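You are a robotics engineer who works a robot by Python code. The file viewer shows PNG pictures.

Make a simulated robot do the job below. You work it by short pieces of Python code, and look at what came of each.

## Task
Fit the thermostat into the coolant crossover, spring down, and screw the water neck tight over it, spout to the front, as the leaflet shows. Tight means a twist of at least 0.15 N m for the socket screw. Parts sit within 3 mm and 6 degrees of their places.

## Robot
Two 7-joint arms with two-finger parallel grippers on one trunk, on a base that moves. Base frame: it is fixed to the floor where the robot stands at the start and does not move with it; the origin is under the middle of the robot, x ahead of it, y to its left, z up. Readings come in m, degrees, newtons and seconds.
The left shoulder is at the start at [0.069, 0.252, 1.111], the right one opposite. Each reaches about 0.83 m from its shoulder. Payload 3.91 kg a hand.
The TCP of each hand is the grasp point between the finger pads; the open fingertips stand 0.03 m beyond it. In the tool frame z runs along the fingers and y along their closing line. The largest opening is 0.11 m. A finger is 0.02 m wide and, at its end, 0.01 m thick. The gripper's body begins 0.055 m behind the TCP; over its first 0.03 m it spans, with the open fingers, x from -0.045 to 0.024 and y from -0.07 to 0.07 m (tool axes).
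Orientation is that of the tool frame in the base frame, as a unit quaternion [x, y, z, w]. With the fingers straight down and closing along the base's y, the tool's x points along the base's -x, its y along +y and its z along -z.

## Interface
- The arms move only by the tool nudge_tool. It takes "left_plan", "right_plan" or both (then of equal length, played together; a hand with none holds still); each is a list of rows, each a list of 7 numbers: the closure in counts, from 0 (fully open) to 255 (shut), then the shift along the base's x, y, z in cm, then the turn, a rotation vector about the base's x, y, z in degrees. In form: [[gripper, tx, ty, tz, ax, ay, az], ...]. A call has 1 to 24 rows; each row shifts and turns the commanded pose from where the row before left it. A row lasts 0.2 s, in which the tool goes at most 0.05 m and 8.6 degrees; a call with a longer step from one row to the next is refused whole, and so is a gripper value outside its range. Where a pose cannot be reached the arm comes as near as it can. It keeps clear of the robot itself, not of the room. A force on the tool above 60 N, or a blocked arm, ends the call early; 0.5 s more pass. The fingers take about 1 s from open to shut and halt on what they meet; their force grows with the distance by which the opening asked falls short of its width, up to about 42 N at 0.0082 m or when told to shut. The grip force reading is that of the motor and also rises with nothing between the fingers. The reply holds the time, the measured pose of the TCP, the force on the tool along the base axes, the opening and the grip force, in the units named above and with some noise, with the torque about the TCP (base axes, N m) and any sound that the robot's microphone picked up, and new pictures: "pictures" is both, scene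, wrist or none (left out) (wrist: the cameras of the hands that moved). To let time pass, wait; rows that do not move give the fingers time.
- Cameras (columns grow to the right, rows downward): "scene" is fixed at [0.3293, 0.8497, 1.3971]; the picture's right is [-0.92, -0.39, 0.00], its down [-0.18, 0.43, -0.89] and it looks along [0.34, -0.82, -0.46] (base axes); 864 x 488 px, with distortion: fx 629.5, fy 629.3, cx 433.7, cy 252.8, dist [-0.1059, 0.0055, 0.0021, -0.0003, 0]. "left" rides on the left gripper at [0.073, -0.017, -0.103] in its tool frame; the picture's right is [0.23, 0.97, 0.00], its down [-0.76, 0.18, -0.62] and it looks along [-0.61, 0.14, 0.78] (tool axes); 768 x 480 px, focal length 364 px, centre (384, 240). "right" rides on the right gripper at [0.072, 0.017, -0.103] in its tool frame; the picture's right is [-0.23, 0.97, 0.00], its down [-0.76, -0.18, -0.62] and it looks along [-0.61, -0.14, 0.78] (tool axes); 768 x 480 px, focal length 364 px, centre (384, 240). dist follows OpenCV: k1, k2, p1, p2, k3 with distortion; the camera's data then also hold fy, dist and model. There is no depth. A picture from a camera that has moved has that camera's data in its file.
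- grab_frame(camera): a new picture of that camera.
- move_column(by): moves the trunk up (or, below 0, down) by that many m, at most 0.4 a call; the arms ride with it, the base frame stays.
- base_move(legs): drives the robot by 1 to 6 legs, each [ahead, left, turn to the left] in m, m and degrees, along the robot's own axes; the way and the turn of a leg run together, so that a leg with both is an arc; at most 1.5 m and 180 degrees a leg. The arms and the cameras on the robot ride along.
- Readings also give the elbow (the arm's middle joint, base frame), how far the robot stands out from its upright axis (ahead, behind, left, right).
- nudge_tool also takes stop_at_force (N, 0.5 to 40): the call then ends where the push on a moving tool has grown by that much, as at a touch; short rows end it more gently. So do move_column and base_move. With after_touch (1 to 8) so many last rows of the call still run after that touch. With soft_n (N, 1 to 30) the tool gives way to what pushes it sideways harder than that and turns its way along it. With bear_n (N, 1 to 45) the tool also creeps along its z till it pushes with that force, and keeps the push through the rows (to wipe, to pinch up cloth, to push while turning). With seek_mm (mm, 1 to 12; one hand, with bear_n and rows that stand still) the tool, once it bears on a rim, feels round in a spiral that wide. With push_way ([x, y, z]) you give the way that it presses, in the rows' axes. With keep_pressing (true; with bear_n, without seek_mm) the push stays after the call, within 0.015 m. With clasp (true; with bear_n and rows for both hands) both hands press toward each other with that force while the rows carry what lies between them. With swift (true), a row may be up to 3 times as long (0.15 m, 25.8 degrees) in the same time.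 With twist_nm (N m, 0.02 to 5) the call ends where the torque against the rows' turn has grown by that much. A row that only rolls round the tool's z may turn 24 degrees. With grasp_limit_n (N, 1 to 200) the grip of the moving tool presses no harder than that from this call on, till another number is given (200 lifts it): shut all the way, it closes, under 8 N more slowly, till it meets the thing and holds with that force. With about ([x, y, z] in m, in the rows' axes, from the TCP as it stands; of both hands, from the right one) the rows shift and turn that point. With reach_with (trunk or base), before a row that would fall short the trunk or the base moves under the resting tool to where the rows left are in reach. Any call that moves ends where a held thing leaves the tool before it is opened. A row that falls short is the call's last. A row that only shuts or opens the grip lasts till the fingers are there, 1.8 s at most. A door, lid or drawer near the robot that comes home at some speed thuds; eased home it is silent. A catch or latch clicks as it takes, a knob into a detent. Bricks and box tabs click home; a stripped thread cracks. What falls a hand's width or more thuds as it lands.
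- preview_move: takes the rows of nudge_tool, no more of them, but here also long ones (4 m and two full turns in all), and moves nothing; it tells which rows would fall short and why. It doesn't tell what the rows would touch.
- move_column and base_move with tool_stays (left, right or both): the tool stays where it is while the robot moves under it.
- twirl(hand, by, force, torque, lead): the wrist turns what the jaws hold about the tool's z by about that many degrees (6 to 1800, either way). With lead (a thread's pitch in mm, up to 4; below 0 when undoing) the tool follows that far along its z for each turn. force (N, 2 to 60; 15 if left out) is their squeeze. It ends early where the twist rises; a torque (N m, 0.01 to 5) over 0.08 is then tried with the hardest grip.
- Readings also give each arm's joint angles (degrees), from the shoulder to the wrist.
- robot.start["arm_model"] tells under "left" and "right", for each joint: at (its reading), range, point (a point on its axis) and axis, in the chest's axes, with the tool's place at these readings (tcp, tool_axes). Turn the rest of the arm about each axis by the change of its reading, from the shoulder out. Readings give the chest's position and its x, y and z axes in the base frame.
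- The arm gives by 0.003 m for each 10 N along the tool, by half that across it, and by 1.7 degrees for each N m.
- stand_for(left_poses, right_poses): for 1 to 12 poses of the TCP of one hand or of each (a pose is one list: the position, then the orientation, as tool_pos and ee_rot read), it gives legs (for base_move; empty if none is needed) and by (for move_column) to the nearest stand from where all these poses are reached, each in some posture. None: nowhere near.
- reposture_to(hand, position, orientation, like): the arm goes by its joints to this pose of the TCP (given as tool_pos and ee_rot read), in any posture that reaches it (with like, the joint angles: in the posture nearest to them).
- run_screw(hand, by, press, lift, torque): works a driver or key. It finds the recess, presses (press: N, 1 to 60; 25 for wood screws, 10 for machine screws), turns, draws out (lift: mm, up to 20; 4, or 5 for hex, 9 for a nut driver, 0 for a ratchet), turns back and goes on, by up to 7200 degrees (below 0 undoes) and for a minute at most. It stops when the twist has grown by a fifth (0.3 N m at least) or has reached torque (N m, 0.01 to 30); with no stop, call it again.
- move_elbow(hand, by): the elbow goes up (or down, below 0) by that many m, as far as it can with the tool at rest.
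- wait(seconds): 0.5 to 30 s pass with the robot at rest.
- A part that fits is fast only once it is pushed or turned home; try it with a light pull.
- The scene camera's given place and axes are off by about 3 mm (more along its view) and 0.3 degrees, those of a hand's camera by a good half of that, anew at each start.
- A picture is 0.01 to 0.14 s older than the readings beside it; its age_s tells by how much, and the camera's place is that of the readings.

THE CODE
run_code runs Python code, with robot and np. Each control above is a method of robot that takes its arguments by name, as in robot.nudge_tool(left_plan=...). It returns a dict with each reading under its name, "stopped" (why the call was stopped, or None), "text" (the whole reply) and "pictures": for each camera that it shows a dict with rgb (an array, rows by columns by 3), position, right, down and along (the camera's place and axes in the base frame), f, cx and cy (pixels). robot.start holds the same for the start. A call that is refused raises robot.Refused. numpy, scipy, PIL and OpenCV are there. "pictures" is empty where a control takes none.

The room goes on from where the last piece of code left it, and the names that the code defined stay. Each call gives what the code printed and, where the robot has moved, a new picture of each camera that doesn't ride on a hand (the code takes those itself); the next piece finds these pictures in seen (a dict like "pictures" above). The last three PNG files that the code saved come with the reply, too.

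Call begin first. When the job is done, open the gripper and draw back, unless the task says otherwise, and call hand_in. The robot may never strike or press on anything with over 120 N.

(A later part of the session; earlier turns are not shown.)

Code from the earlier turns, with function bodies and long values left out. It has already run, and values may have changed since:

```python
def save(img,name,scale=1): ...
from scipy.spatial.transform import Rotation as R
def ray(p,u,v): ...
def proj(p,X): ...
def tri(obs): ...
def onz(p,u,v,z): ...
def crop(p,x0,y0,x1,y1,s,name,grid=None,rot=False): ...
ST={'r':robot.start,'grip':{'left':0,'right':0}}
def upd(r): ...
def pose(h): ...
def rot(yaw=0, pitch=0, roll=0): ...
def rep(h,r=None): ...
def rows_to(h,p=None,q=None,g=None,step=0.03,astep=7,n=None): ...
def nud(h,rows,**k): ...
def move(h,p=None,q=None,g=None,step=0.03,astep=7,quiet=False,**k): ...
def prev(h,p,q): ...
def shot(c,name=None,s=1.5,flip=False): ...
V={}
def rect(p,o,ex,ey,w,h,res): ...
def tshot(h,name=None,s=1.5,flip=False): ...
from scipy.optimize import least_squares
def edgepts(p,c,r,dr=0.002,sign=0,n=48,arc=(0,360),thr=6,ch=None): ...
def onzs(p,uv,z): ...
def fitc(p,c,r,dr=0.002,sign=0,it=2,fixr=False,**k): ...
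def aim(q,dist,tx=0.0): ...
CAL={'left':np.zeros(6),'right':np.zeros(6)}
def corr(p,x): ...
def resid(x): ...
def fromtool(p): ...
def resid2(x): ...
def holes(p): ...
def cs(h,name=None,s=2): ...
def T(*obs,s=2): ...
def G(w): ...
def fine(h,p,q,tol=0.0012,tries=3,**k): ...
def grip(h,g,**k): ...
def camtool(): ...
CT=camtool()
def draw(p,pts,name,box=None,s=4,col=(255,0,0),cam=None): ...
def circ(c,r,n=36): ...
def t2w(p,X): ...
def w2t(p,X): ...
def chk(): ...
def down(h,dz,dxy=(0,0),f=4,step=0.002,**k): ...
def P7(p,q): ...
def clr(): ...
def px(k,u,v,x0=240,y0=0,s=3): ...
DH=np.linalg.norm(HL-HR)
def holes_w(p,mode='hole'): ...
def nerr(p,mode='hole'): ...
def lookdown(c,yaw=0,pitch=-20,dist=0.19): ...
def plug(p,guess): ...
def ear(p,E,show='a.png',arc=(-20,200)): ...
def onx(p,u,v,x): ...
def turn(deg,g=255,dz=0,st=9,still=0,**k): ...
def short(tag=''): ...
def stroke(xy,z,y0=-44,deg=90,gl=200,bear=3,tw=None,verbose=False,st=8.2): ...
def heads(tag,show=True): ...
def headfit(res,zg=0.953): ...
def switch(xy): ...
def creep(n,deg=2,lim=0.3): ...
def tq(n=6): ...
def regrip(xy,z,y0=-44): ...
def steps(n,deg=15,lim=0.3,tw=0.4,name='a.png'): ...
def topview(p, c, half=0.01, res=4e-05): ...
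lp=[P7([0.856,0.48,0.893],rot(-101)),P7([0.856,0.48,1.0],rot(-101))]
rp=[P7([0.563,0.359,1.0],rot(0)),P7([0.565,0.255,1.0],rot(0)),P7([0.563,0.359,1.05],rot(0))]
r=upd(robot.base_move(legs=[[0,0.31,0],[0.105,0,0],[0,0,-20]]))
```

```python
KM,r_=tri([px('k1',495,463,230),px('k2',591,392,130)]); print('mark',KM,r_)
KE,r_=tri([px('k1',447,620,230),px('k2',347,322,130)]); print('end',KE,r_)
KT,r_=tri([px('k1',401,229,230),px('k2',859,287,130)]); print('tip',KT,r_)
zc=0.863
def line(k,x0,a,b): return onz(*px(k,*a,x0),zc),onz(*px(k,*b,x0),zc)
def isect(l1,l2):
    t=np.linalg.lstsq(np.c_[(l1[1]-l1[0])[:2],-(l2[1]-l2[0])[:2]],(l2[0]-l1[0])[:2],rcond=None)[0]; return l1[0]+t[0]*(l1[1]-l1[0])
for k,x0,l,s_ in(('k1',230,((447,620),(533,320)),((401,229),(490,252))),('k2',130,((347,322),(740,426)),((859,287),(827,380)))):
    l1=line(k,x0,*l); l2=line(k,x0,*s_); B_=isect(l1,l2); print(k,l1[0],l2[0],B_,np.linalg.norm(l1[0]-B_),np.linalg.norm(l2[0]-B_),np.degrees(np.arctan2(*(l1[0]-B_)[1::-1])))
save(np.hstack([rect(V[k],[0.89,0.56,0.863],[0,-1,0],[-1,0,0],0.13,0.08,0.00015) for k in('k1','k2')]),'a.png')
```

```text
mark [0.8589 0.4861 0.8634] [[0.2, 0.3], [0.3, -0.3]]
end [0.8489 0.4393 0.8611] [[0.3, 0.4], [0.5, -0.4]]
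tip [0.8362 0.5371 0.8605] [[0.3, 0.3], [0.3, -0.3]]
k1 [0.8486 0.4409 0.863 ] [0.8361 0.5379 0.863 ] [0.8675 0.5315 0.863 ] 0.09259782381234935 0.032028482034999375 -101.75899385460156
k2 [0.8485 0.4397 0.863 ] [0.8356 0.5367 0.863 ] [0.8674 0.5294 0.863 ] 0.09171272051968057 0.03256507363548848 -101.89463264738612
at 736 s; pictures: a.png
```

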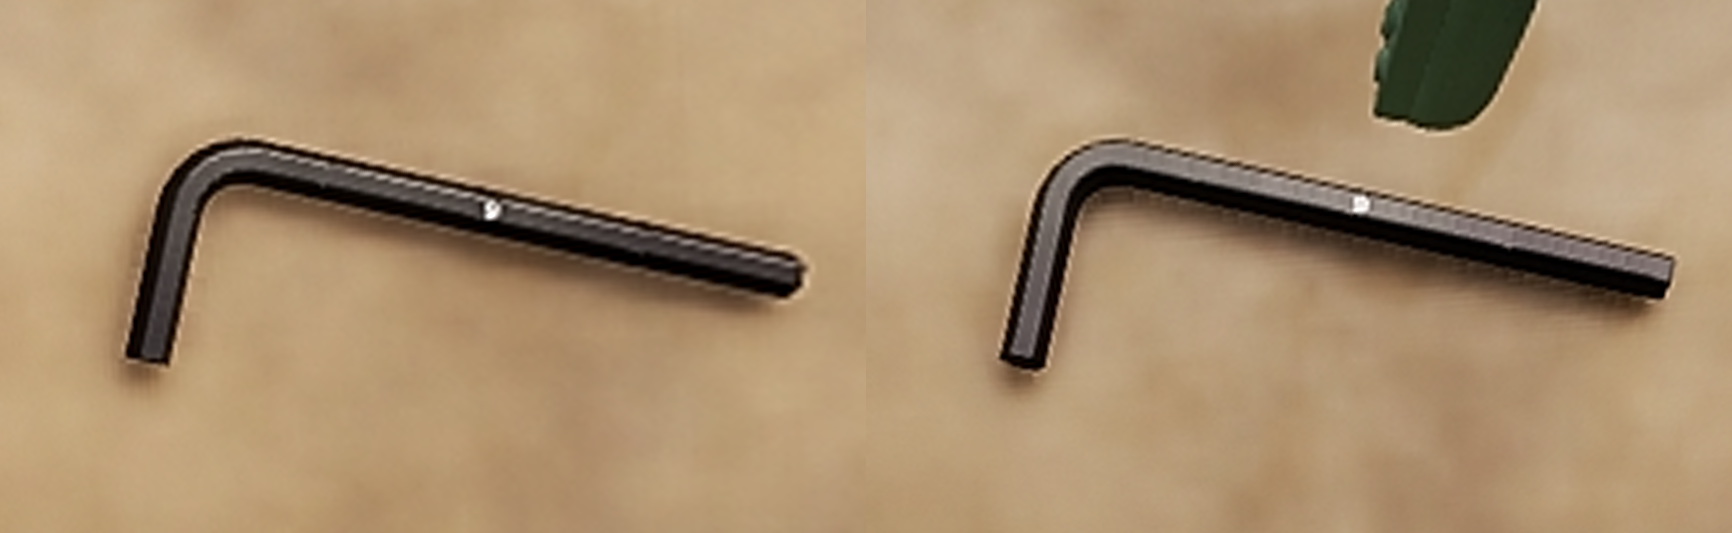

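```python
KB0=np.array([0.8675,0.5303,0.863]); ka=np.radians(-101.8); E1=np.array([np.cos(ka),np.sin(ka),0]); E2=np.array([np.sin(ka),-np.cos(ka),0])
print(E1,E2)
KG=KB0+0.046*E1
move('left',[0.855,0.51,0.97],rot(-101.8),g=G(0.026),step=0.015,quiet=True)
move('left',[KG[0],KG[1],0.945],rot(-101.8),step=0.006,stop_at_force=5)
fine('left',[KG[0],KG[1],0.912],rot(-101.8)); print(ST['r']['left_elbow'])
p=cs('left'); tc=t2w(p,[0,0,0.03]); print(tc)
draw(p,[[tc[0],tc[1],0.863]+s_*E1 for s_ in np.arange(-0.045,0.046,0.015)],'a.png',(280,20,500,300),4)
```

```text
[-0.2045 -0.9789  0.    ] [-0.9789  0.2045  0.    ]
left t 741.2 pos [0.8578 0.4839 0.9459] ypr [-101.4   -0.     0. ] F [-0.3, 0.2, -0.6] T [0.04, -0.03, -0.02] w 0.0258 g 0.1 J [125.0, 40.4, -100.7, 57.3, 97.7, -87.3, -65.8] stop None
    ["left joints allow a turn about the tool's z of: [100.0, -240.0]"]
left t 743.3 pos [0.8568 0.485  0.9125] ypr [-101.4    0.1    0.2] F [-0.5, -0.5, 0.2] T [0.01, 0.0, 0.0] w 0.0258 g 0.0 J [122.9, 41.2, -100.0, 58.8, 96.3, -85.1, -65.1] stop None
    ["left joints allow a turn about the tool's z of: [100.0, -240.0]"]
[0.5925, 0.6426, 1.1227]
[0.8566 0.4854 0.8828]
at 744 s; pictures: scene, a.png
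```

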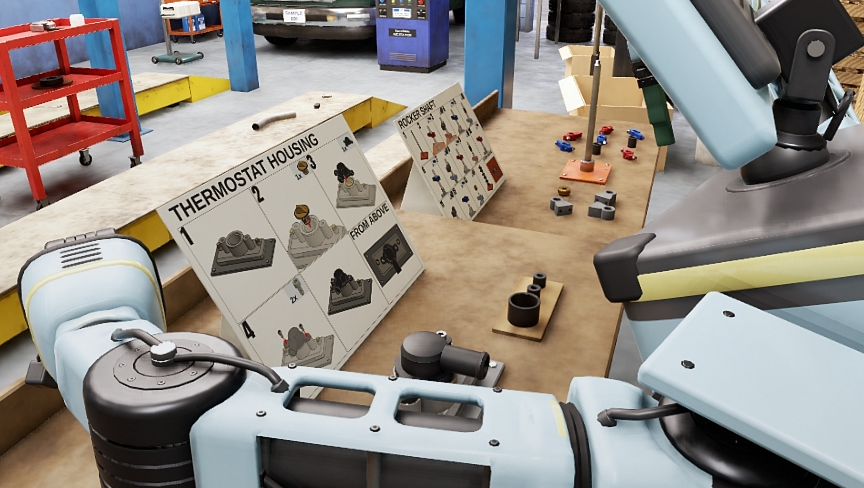

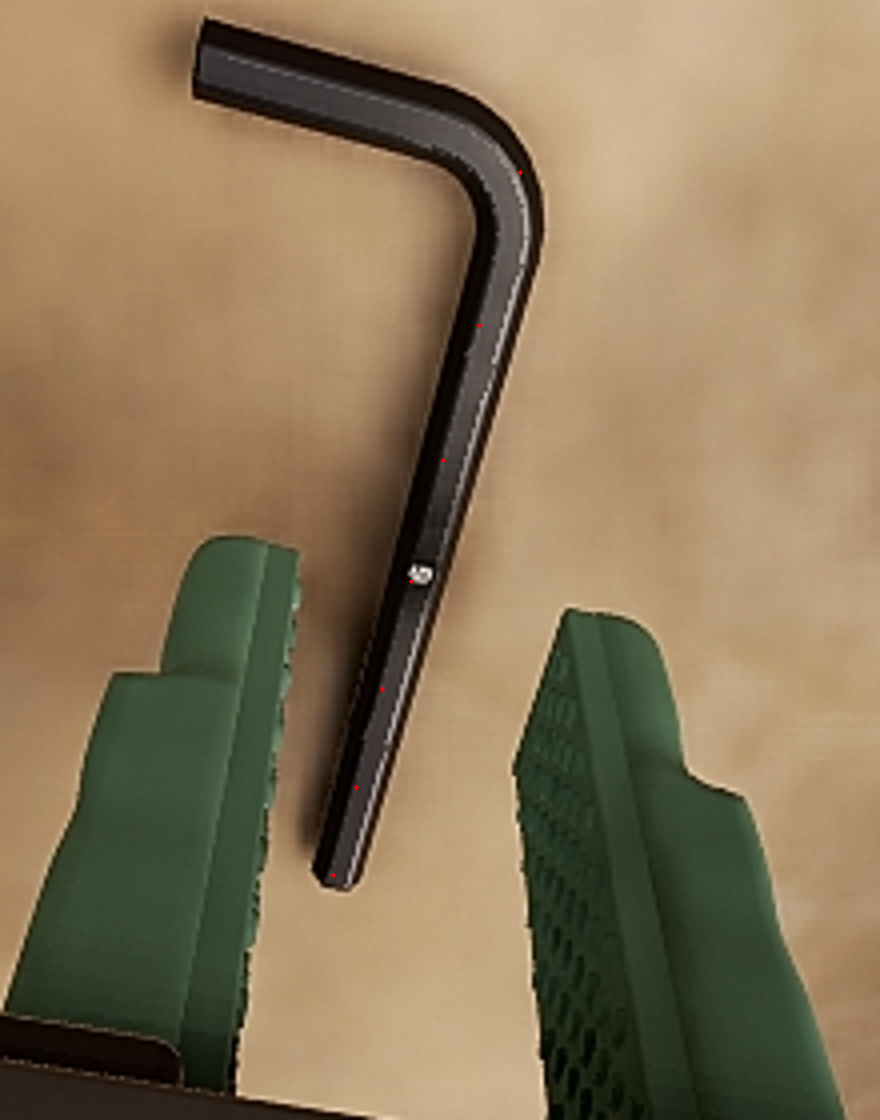

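```python
grip('left',G(0.016))
r=down('left',0.026,(0.0005,-0.0005),f=3,step=0.002)
i0=draw(cs('left'),None,None,(280,20,500,300),3)
r=nud('left',[[G(0.016),0,0,0,0,0,0]]*4,bear_n=1.5); short('bear')
grip('left',255,grasp_limit_n=200)
p=cs('left'); short(); V['k3']=p; i1=draw(p,None,None,(280,20,500,300),3)
save(np.hstack([i0,i1]),'a.png')
```

```text
left t 744.3 pos [0.8598 0.4851 0.9115] ypr [-101.4    0.1    0.2] F [-0.3, -1.0, 0.0] T [-0.01, -0.02, 0.05] w 0.0157 g 0.0 J [122.8, 41.1, -99.9, 58.6, 96.3, -85.1, -65.2] stop None
    ["left joints allow a turn about the tool's z of: [100.0, -240.0]"]
left t 747.6 pos [0.8589 0.4851 0.8905] ypr [-101.4   -0.     0.2] F [0.2, -0.1, -0.2] T [0.01, 0.0, 0.01] w 0.0157 g 0.2 J [120.3, 40.7, -99.5, 57.8, 95.5, -83.2, -65.5] stop stopped in row 13 (left hand): the force on the tool changed by as much as was asked; the commanded pose now lies on the row's line, as far along as the tool got
    ["left joints allow a turn about the tool's z of: [100.0, -240.0]", "stopped in row 13 (left hand): the force on the tool changed by as much as was asked; the commanded pose now lies on the row's line, as far along as the tool got"]
bear [0.8606 0.4874 0.8895] yaw -101.4 F [0.0, -1.0, 2.6] T [-0.05, 0.03, 0.02] w 0.0158 g 0.1 
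left t 749.6 pos [0.8604 0.4873 0.8895] ypr [-101.4   -0.     0.2] F [-0.5, -0.2, 2.8] T [0.0, 0.01, 0.04] w 0.0057 g 42.3 J [120.3, 40.5, -99.5, 57.4, 95.5, -83.2, -65.7] stop None
    ["left joints allow a turn about the tool's z of: [100.0, -240.0]"]
 [0.8604 0.4872 0.8895] yaw -101.4 F [-0.4, -0.1, 2.8] T [0.04, 0.01, 0.03] w 0.0057 g 41.3
at 750 s; pictures: scene, a.png
```

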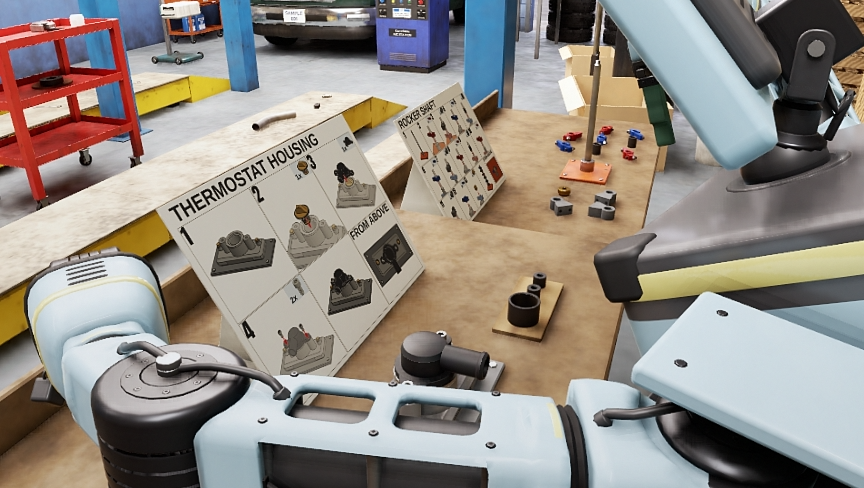

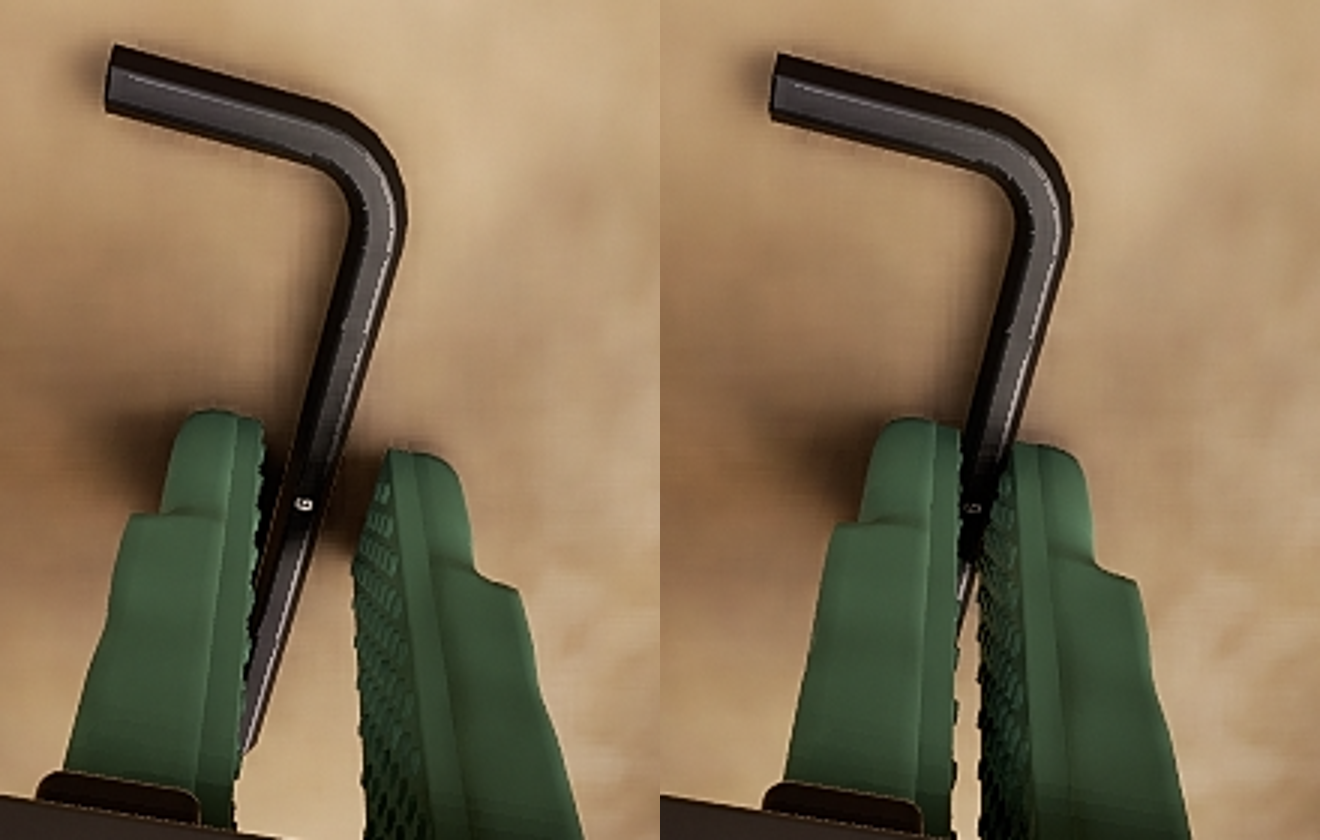

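```python
ims=[]
for i in range(2):
    r=nud('left',[[255,0,0.0,0.2,0,0,0]]*4+[[255,0,0,0,0,0,0]]*2); short()
    if r['stopped']: break
    ims.append(draw(shot('left'),None,None,(280,20,500,300),3))
r=upd(robot.wait(seconds=8)); short()
p=cs('left'); V['k4']=p; ims.append(draw(p,None,None,(280,20,500,300),3))
save(np.hstack(ims),'a.png')
```

```text
[0.8603 0.4852 0.8974] yaw -101.4 F [-0.5, -0.1, -0.7] T [-0.01, -0.02, -0.02] w 0.0057 g 42.3 
 [0.8599 0.4849 0.9033] yaw -101.4 F [0.2, 0.0, -0.1] T [0.02, -0.02, 0.01] w 0.0057 g 42.6 
 [0.86   0.4849 0.9033] yaw -101.4 F [-0.7, -1.0, 0.8] T [0.02, -0.05, 0.01] w 0.0057 g 41.9
at 762 s; pictures: scene, a.png
```

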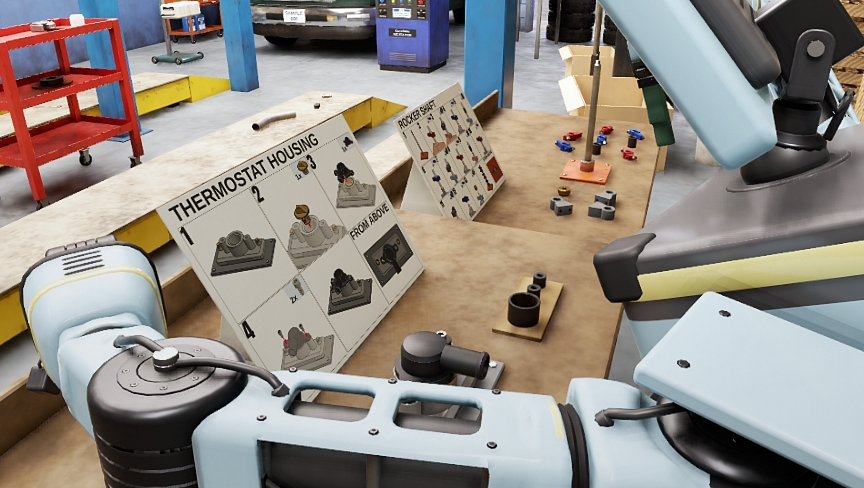

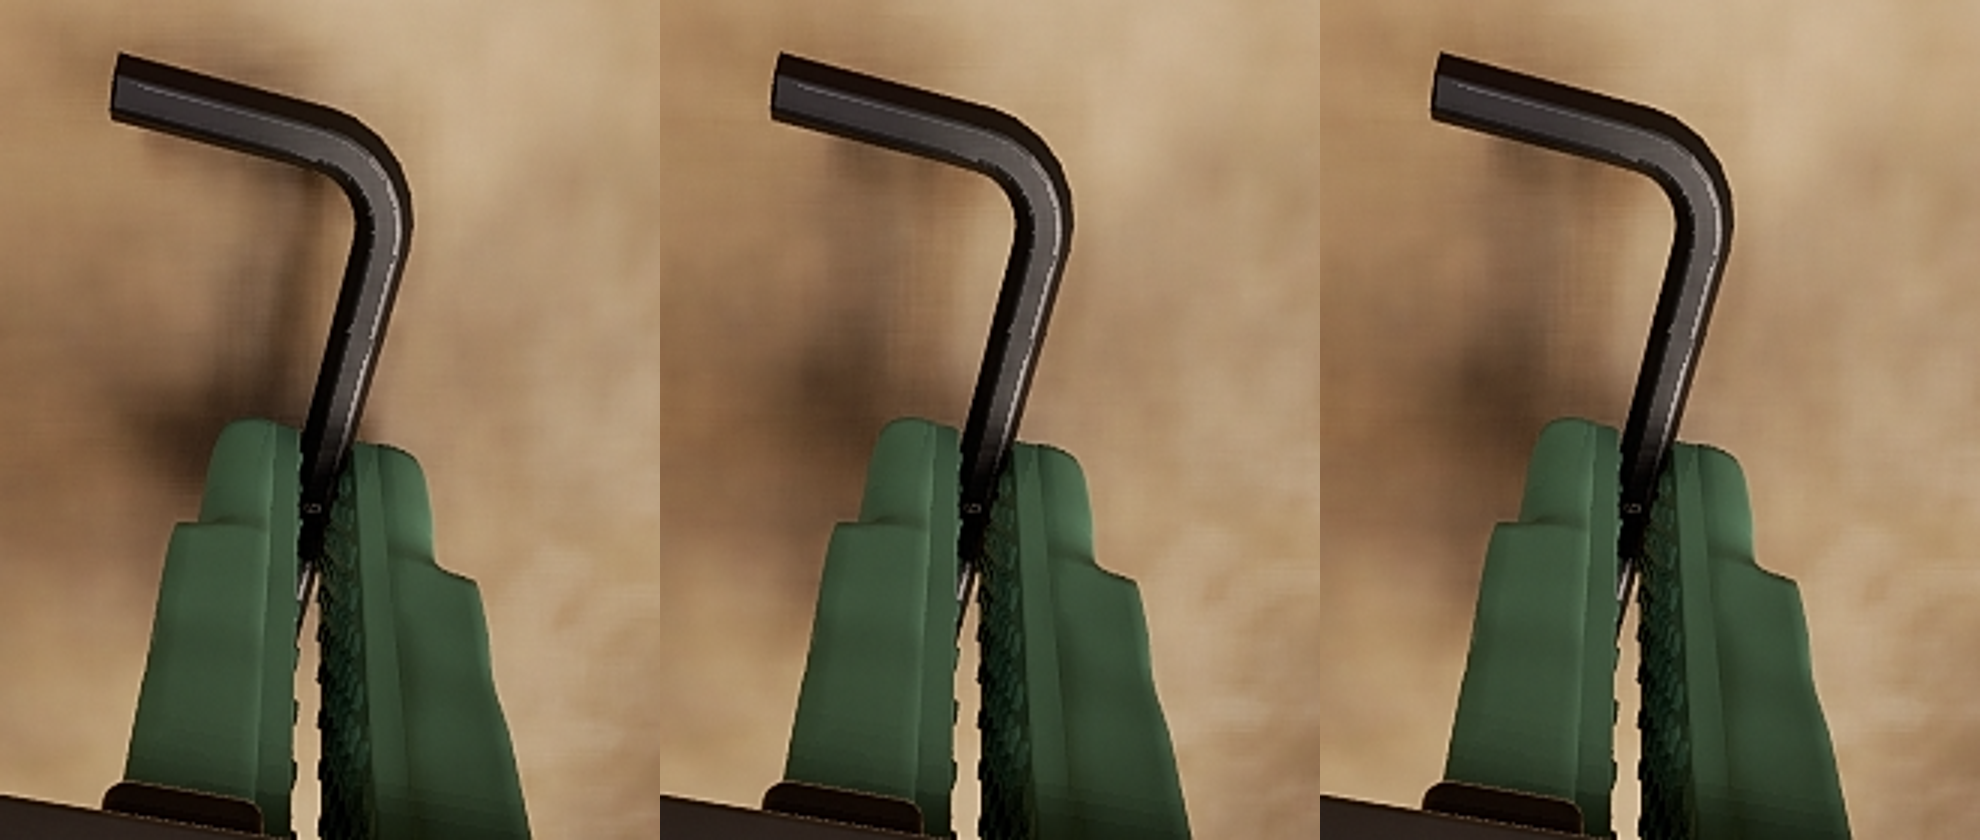

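```python
p0,_=pose('left')
r=move('left',[p0[0]-0.005,p0[1]+0.03,0.96],None,step=0.006,quiet=True)
if not r['stopped']: r=move('left',[0.66,0.52,1.0],rot(-120),step=0.015)
if not r['stopped']:
    r=upd(robot.base_move(legs=[[0,0,19.3],[0,0.10,0]],tool_stays='left')); rep('left'); rep('right'); print(r['robot x, y, heading'],r['left_elbow'],r['chest position'])
draw(cs('left'),None,'a.png',(280,20,500,300),3)
```

```text
left t 767.9 pos [0.6592 0.5212 1.0024] ypr [-120.3   -0.    -0.3] F [0.2, -0.4, 0.2] T [0.01, -0.04, -0.02] w 0.0057 g 42.1 J [132.5, 69.4, -92.9, 114.8, 98.8, -97.3, -55.0] stop None
    ["left joints allow a turn about the tool's z of: [110.0, -220.0]"]
left t 773.8 pos [0.6598 0.523  1.0018] ypr [-120.3    0.2    0. ] F [0.0, 0.0, 0.3] T [0.0, -0.02, -0.02] w 0.0057 g 41.4 J [127.4, 24.1, -91.1, 89.4, 98.6, -92.7, -54.4] stop None
right t 773.8 pos [0.4236 0.2092 1.1993] ypr [ -0.4 -22.   -0.1] F [0.6, 1.0, 0.1] T [-0.01, 0.0, -0.01] w 0.11 g 0.1 J [156.1, 49.8, -87.7, 114.6, -30.9, 112.8, -101.3] stop None
[0.1253, 0.4338, -0.4] [0.5072, 0.7912, 1.1717] [0.1752, 0.4332, 1.1311]
at 774 s; pictures: scene, a.png
```

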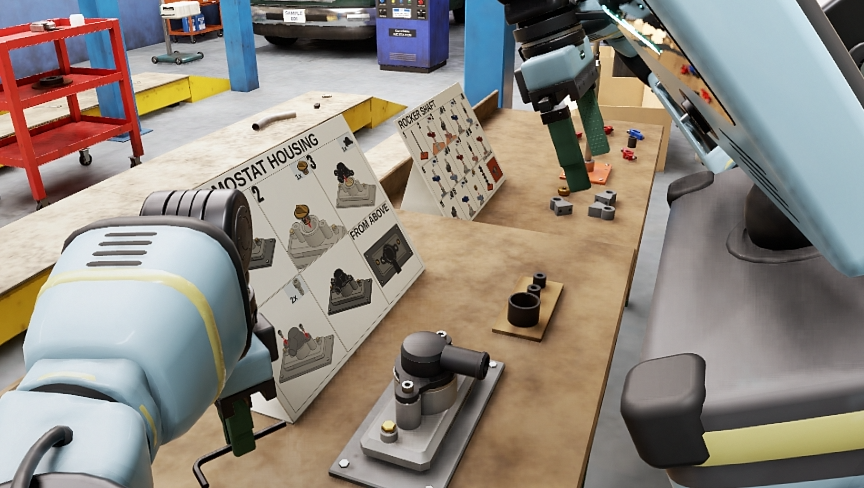

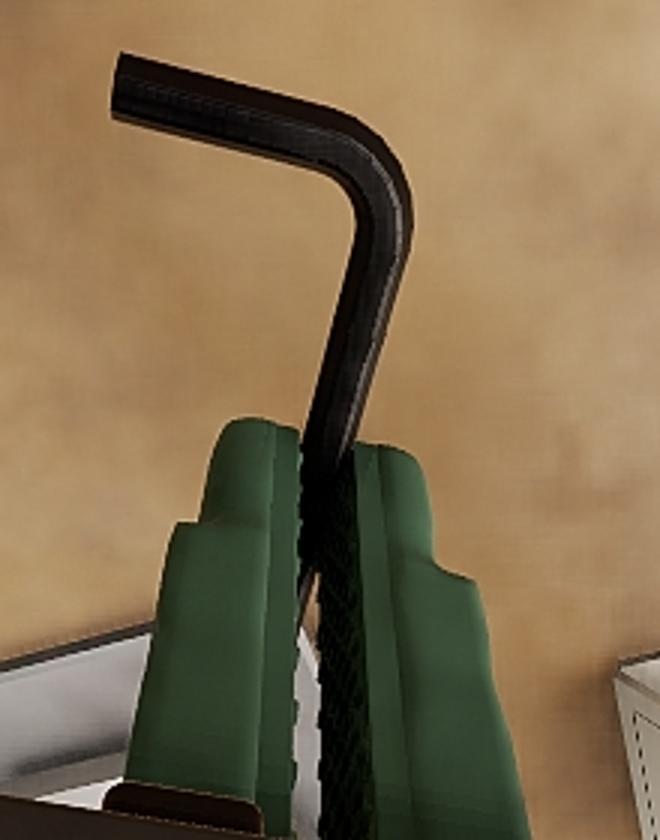

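```python
pt=dict(CT); pt['rgb']=V['k4']['rgb']
ZK=0.0285
def l_(a,b): return onz(*px(pt,*a,280,20,3),ZK),onz(*px(pt,*b,280,20,3),ZK)
l1=l_((331,440),(381,250)); l2=l_((115,87),(300,133)); KBt=isect(l1,l2); print(KBt,l1,l2)
def Rl(al,yaw=0):
    a=np.radians(al); z=np.array([0,-np.sin(a),-np.cos(a)]); x=np.array([1.,0,0]); y=np.cross(z,x)
    return R.from_euler('z',yaw,degrees=True)*R.from_matrix(np.c_[x,y,z])
LR=R.from_matrix(np.c_[[1,0,0],[0,0,1],[0,-1,0]])   # right tool in left tool
def hand_poses(B,al,yaw=0,back=0):
    ql=Rl(al,yaw); pl=np.array(B)-ql.apply(KBt); qr=ql*LR; pr=np.array(B)-qr.apply([0.005,0,0.012+back]); return pl,ql,pr,qr
def rows_path(h,wps,n=4):
    p0,q0=pose(h); rows=[]
    for p,q in wps:
        dp=np.array(p)-p0; dr=(q*q0.inv()).as_rotvec(degrees=True); rows+=[[ST['grip'][h]]+(dp/n*100).tolist()+(dr/n).tolist()]*n; p0,q0=np.array(p),q
    return rows
B=np.array([0.60,0.52,0.99])
for al,yaw in((55,0),(45,0),(55,20),(55,-20)):
    pl,ql,pr,qr=hand_poses(B,al,yaw); _,_,pr0,_=hand_poses(B,al,yaw,0.08)
    lw=[(pl+[0,0.05,0],rot(-170)),(pl,ql),(pl,ql),(pl,ql),(pl,ql)]
    rw=[([0.52,0.25,1.13],rot(-60)),([0.55,0.30,1.13],rot(-130)),(pr0,qr),(pr,qr),(pr,qr)]
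    print(al,yaw,pl,pr,robot.preview_move(left_plan=rows_path('left',lw),right_plan=rows_path('right',rw))['text'])
```

```text
[0.0468 0.0004 0.0285] (array([0.0107, 0.0007, 0.0285]), array([0.0364, 0.0005, 0.0285])) (array([ 0.0465, -0.0325,  0.0285]), array([ 0.0467, -0.0118,  0.0285]))
55 0 [0.5532 0.5436 1.0061] [0.595  0.5131 0.9998] every row is in reach
45 0 [0.5532 0.5404 1.0099] [0.595  0.5115 0.9985] every row is in reach
55 20 [0.548  0.5261 1.0061] [0.5977 0.5118 0.9998] every row is in reach
55 -20 [0.5641 0.5581 1.0061] [0.5929 0.5152 0.9998] every row is in reach
at 774 s; pictures: scene
```

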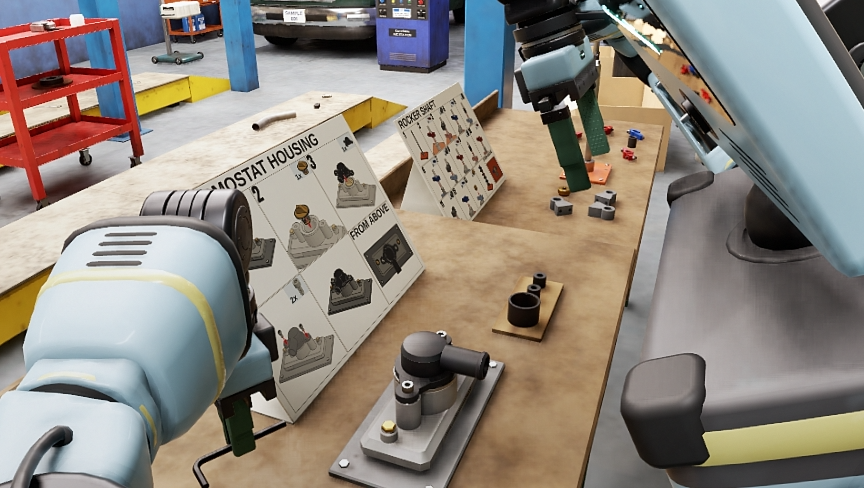

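```python
pl,ql,pr,qr=hand_poses(B,50,0)
r=move('left',pl+[0,0.09,0],rot(-170),step=0.015,astep=6,quiet=True)
r=move('left',pl+[0,0.07,0],ql,step=0.015,astep=5); print(ST['r']['left_elbow'])
move('right',[0.53,0.28,1.12],rot(0),quiet=True)
RV={}
for i,(pp,q) in enumerate([([0.564,0.307,1.03],rot(0)),([0.53,0.307,1.04],rot(0,22)),([0.564,0.307,1.03],rot(45)),([0.564,0.307,1.03],rot(-60)),([0.564,0.307,1.03],rot(-120)),([0.564,0.307,1.03],rot(-179))]):
    r=move('right',pp,q,quiet=(i not in(0,5)))
    RV[i]=tshot('right')
save(np.vstack([np.hstack([RV[i]['rgb'][0:300,150:620] for i in(0,1,2)]),np.hstack([RV[i]['rgb'][0:300,150:620] for i in(3,4,5)])]),'a.png',1.3)
```

```text
left t 779.5 pos [0.5524 0.6124 1.0102] ypr [179.8  -0.4  49.7] F [0.0, -0.6, 0.9] T [0.01, -0.01, 0.0] w 0.0057 g 41.8 J [108.6, 68.7, -73.9, 121.9, 122.5, -58.4, -134.5] stop None
    ["left joints allow a turn about the tool's z of: [40.0, -330.0]"]
[0.3489, 0.9853, 1.092]
right t 782.4 pos [0.5628 0.3049 1.0295] ypr [-0.1 -0.1  0.3] F [-0.4, -0.1, 0.1] T [0.0, 0.01, 0.0] w 0.11 g 0.1 J [140.4, 34.8, -97.1, 112.8, -71.2, 88.0, -103.8] stop None
    ["right joints allow a turn about the tool's z of: [290.0, -70.0]"]
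right t 796.1 pos [0.5643 0.3073 1.0309] ypr [-179.2    0.1   -0. ] F [-0.7, 0.0, 0.0] T [-0.02, 0.0, 0.02] w 0.11 g 0.1 J [152.8, 31.7, -111.5, 112.2, -63.7, 78.1, 70.8] stop None
    ["right joints allow a turn about the tool's z of: [110.0, -250.0]"]
at 797 s; pictures: scene, a.png
```

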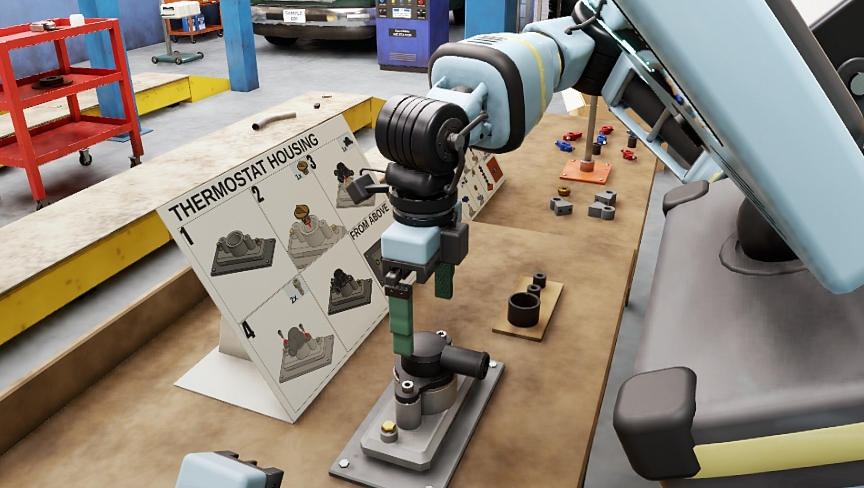

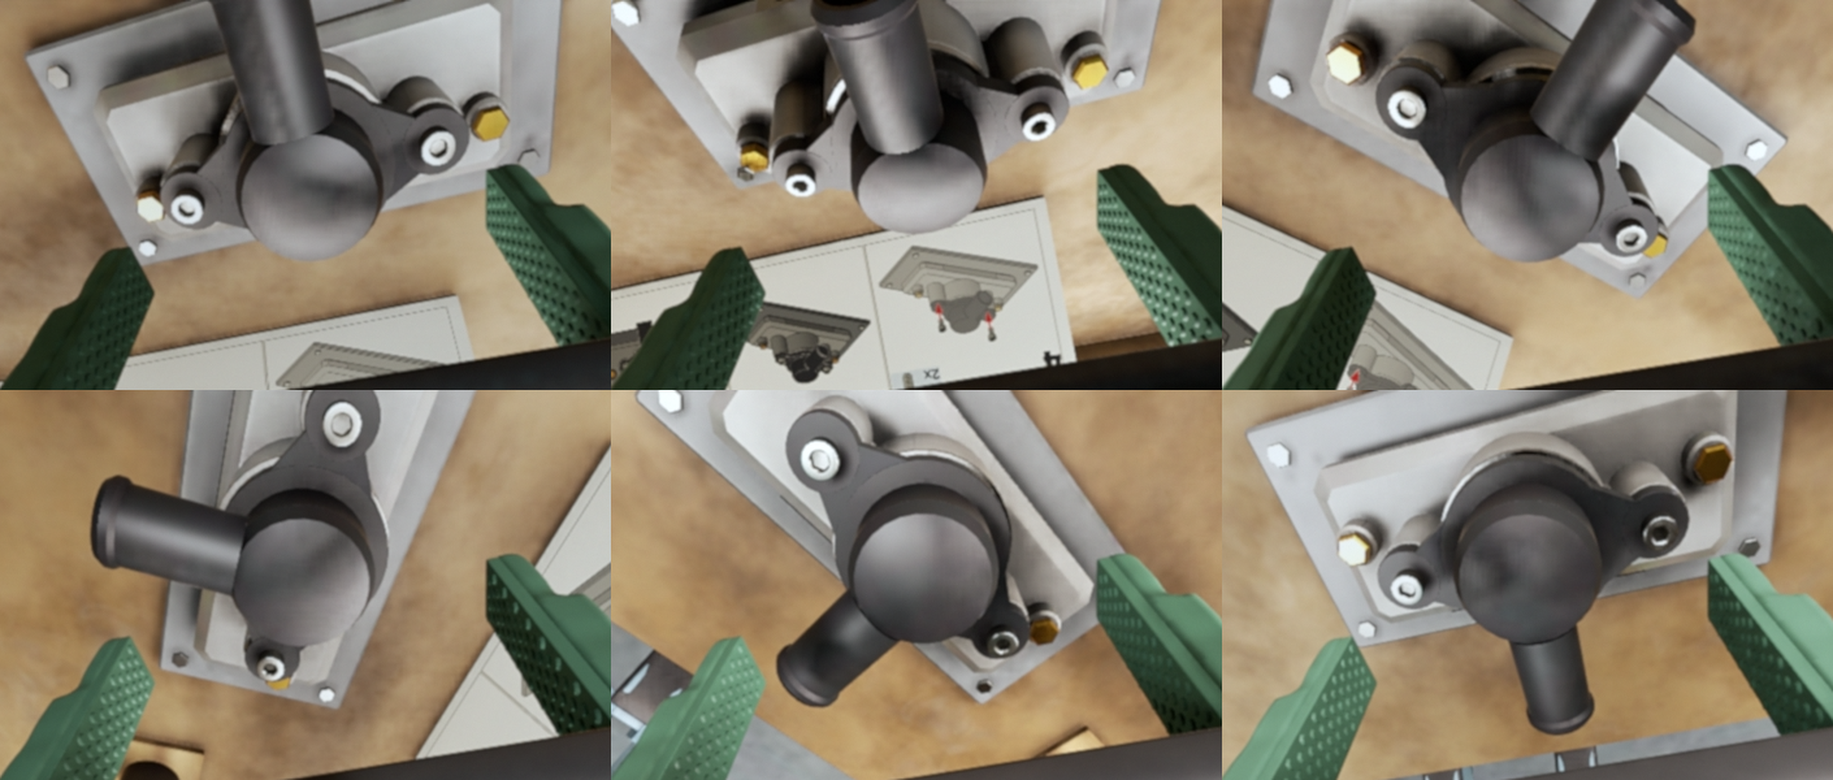

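```python
mr={0:((437,147),(187,208)),1:((1038,124),(800,184)),2:((1631,238),(1406,107)),3:((342,423),(271,667)),4:((819,459),(1003,642)),5:((1406,589),(1659,531))}
PR={}
for i,pts in mr.items():
    for j,(u,v) in enumerate(pts):
        u=(u+.5)/1.3-.5-470*(i%3)+150; v=(v+.5)/1.3-.5-300*(i//3)
        c=onz(RV[i],u,v,0.951); f=fitc(RV[i],c,0.0064,0.0013,-1,fixr=True)
        a=proj(RV[i],f[0])[0]; print(i,j,a-[u,v],len(f[2]))
        PR[i,j]=a if np.linalg.norm(a-[u,v])<1.5 else np.array([u,v])
def residR(x):
    o=[]
    for (k,j),uv in PR.items(): o+=list(proj(corr(RV[k],x[:6]),x[6+3*j:9+3*j])[0]-uv)
    return np.r_[o,x[:3]/2.5*0.8,x[3:6]/0.2*0.8,(np.linalg.norm(x[6:9]-x[9:12])-DH)/0.0003*0.8,(x[8]-0.951)/0.001*0.8,(x[11]-0.951)/0.001*0.8]
sR=least_squares(residR,np.r_[np.zeros(6),0.563,0.359,0.951,0.565,0.255,0.951],x_scale=[1]*3+[.1]*3+[.001]*6)
print(sR.x); print(sR.fun[:24].reshape(-1,4))
CAL['right']=sR.x[:6]; SL=sR.x[6:9].copy(); SR=sR.x[9:12].copy()
offs=[p['tq'].inv().apply(p['position']-p['tp']) for p in RV.values()]; print(np.array(offs))
rotsR=R.concatenate([p['tq'].inv()*R.from_matrix(np.stack([p['right'],p['down'],p['along']],1)) for p in RV.values()]).mean()
q={'position':(np.mean(offs,0)+[0.072,0.017,-0.103])/2,'f':364.1,'cx':384.,'cy':240.}; q['right'],q['down'],q['along']=rotsR.as_matrix().T
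CTR=corr(q,CAL['right']); print(CTR)
move('right',[0.564,0.33,1.08],rot(-179),g=G(0.03),quiet=True); grip('right',G(0.03))
p=cs('right'); w=ST['r']['right_width']
draw(p,[[x,y*(w/2+0.001),z] for x in(-.01,.01) for y in(-1,1) for z in(0.03,0.02,0.01,0)],'a.png',(280,100,490,290),5,cam=CTR)
```

```text
0 0 [0.8104 1.1418] 48
0 1 [-0.4313  1.1629] 48
1 0 [0.589  2.1814] 48
1 1 [0.1063 1.3308] 43
2 0 [-0.0003  0.4754] 48
2 1 [0.0423 1.6969] 44
3 0 [-0.0901  1.2323] 48
3 1 [-0.2208  1.182 ] 42
4 0 [0.2776 0.9163] 48
4 1 [-0.1357  1.2357] 26
5 0 [0.053  0.5183] 48
5 1 [0.6916 1.271 ] 26
[-0.0002  0.2772 -1.5798  0.0815 -0.0667 -0.0168  0.5621  0.3608  0.9513
  0.564   0.2563  0.9513]
[[-0.4801 -0.7293 -0.5357 -0.1935]
 [-0.5785  0.7162 -1.1883 -1.1888]
 [-0.2143  0.0564 -0.416   1.6011]
 [ 0.4748 -0.7652  0.8401 -0.6884]
 [ 0.351  -0.9932  0.6101 -0.5398]
 [ 0.7855  1.2072  0.3299  1.4083]]
[[ 0.0739  0.02   -0.1031]
 [ 0.0722  0.0185 -0.1036]
 [ 0.0715  0.0182 -0.1035]
 [ 0.0753  0.0152 -0.1036]
 [ 0.0742  0.0145 -0.1033]
 [ 0.0715  0.0152 -0.1029]]
{'position': array([ 0.0733,  0.0171, -0.1046]), 'f': 364.1, 'cx': 384.0, 'cy': 240.0, 'right': array([-0.2278,  0.9737,  0.0012]), 'down': array([-0.7627, -0.1777, -0.6219]), 'along': array([-0.6053, -0.1426,  0.7831])}
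right t 797.7 pos [0.5645 0.3293 1.0825] ypr [-179.     0.1   -0.1] F [0.3, -0.1, -0.4] T [0.01, 0.02, 0.03] w 0.0305 g 0.1 J [153.4, 28.7, -104.3, 106.7, -60.0, 85.1, 71.3] stop None
    ["right joints allow a turn about the tool's z of: [110.0, -250.0]"]
at 798 s; pictures: scene, a.png
```

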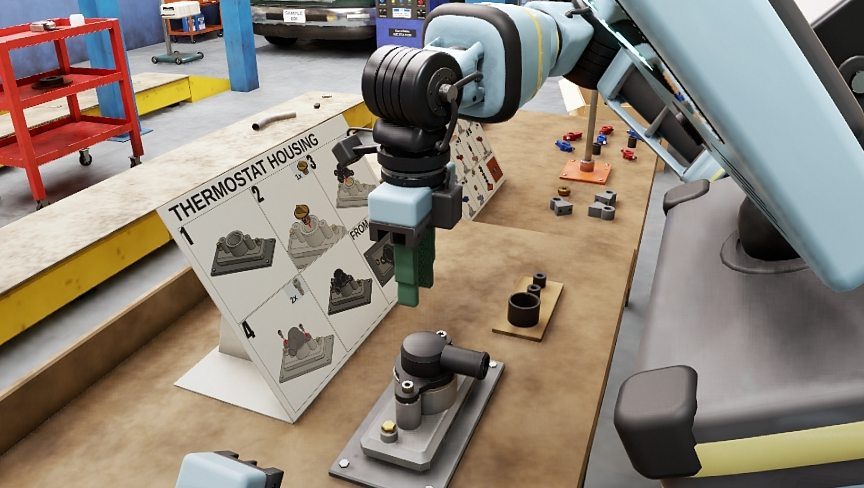

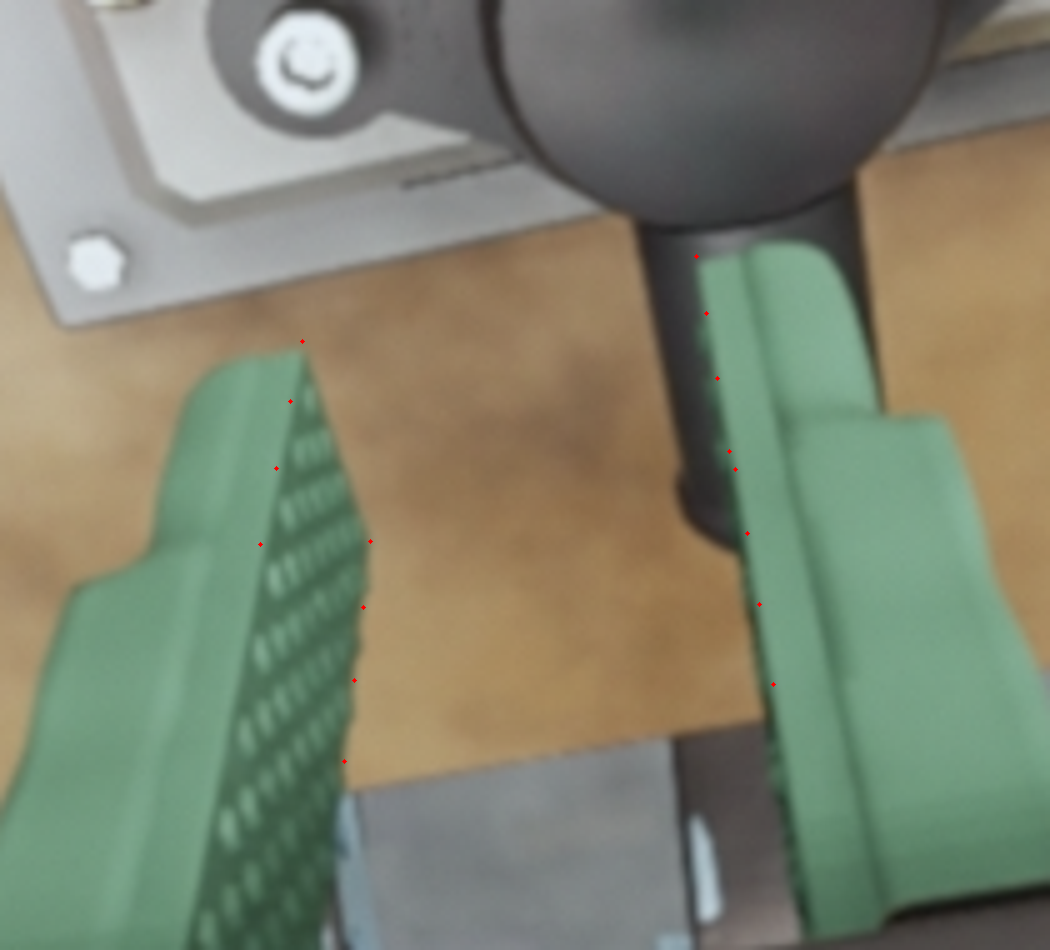

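```python
def t2wR(p,X):
    M=np.stack([p['right'],p['down'],p['along']],1); MC=np.stack([CTR['right'],CTR['down'],CTR['along']],1)
    return p['position']+(np.array(X)-CTR['position'])@MC@M.T
def w2tR(p,X):
    M=np.stack([p['right'],p['down'],p['along']],1); MC=np.stack([CTR['right'],CTR['down'],CTR['along']],1)
    return CTR['position']+(np.array(X)-p['position'])@M@MC.T
def keypts(B,e1,e2,n=6):
    return np.array([B+e1*s_ for s_ in np.linspace(0,0.092,9)]+[B+e2*s_ for s_ in np.linspace(0,0.0325,4)[1:]])
move('left',pl,ql,step=0.01,quiet=True); fine('left',pl,ql)
_,_,pr0,_=hand_poses(B,50,0,0.055)
move('right',pr0+[0,-0.02,0.02],qr,step=0.02,astep=6,quiet=True); fine('right',pr0,qr)
pL=cs('left'); pR=cs('right')
kp=t2w(pL,keypts(KBt,np.array([-1,0,0]),np.array([0,-1,0])))
print('bend in right tool',w2tR(pR,kp[0]),w2tR(pR,kp[8]),w2tR(pR,kp[-1]))
draw(pR,kp,'a.png',(230,40,530,300),4)
draw(pL,t2wR(pR,[[x,y*0.016,0.03] for x in(-.01,.01) for y in(-1,1)]),'b.png',(200,0,700,300),3)
```

```text
left t 801.7 pos [0.5531 0.5412 1.0079] ypr [179.9  -0.2  50.4] F [-0.3, -0.4, -0.2] T [0.0, -0.02, -0.02] w 0.0057 g 41.6 J [108.6, 58.0, -75.2, 123.3, 112.8, -53.1, -121.5] stop None
    ["left joints allow a turn about the tool's z of: [50.0, -330.0]"]
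right t 805.3 pos [0.5939 0.4769 1.0418] ypr [179.6   0.  -40. ] F [-0.3, 0.6, 1.7] T [-0.01, 0.02, 0.03] w 0.0305 g 0.0 J [135.0, 25.6, -97.2, 104.0, -64.6, 47.7, 72.3] stop None
    ["right joints allow a turn about the tool's z of: [160.0, -250.0]"]
bend in right tool [0.0057 0.0007 0.066 ] [-0.0863  0.0011  0.0656] [0.0055 0.0008 0.0985]
at 806 s; pictures: scene, a.png, b.png
```

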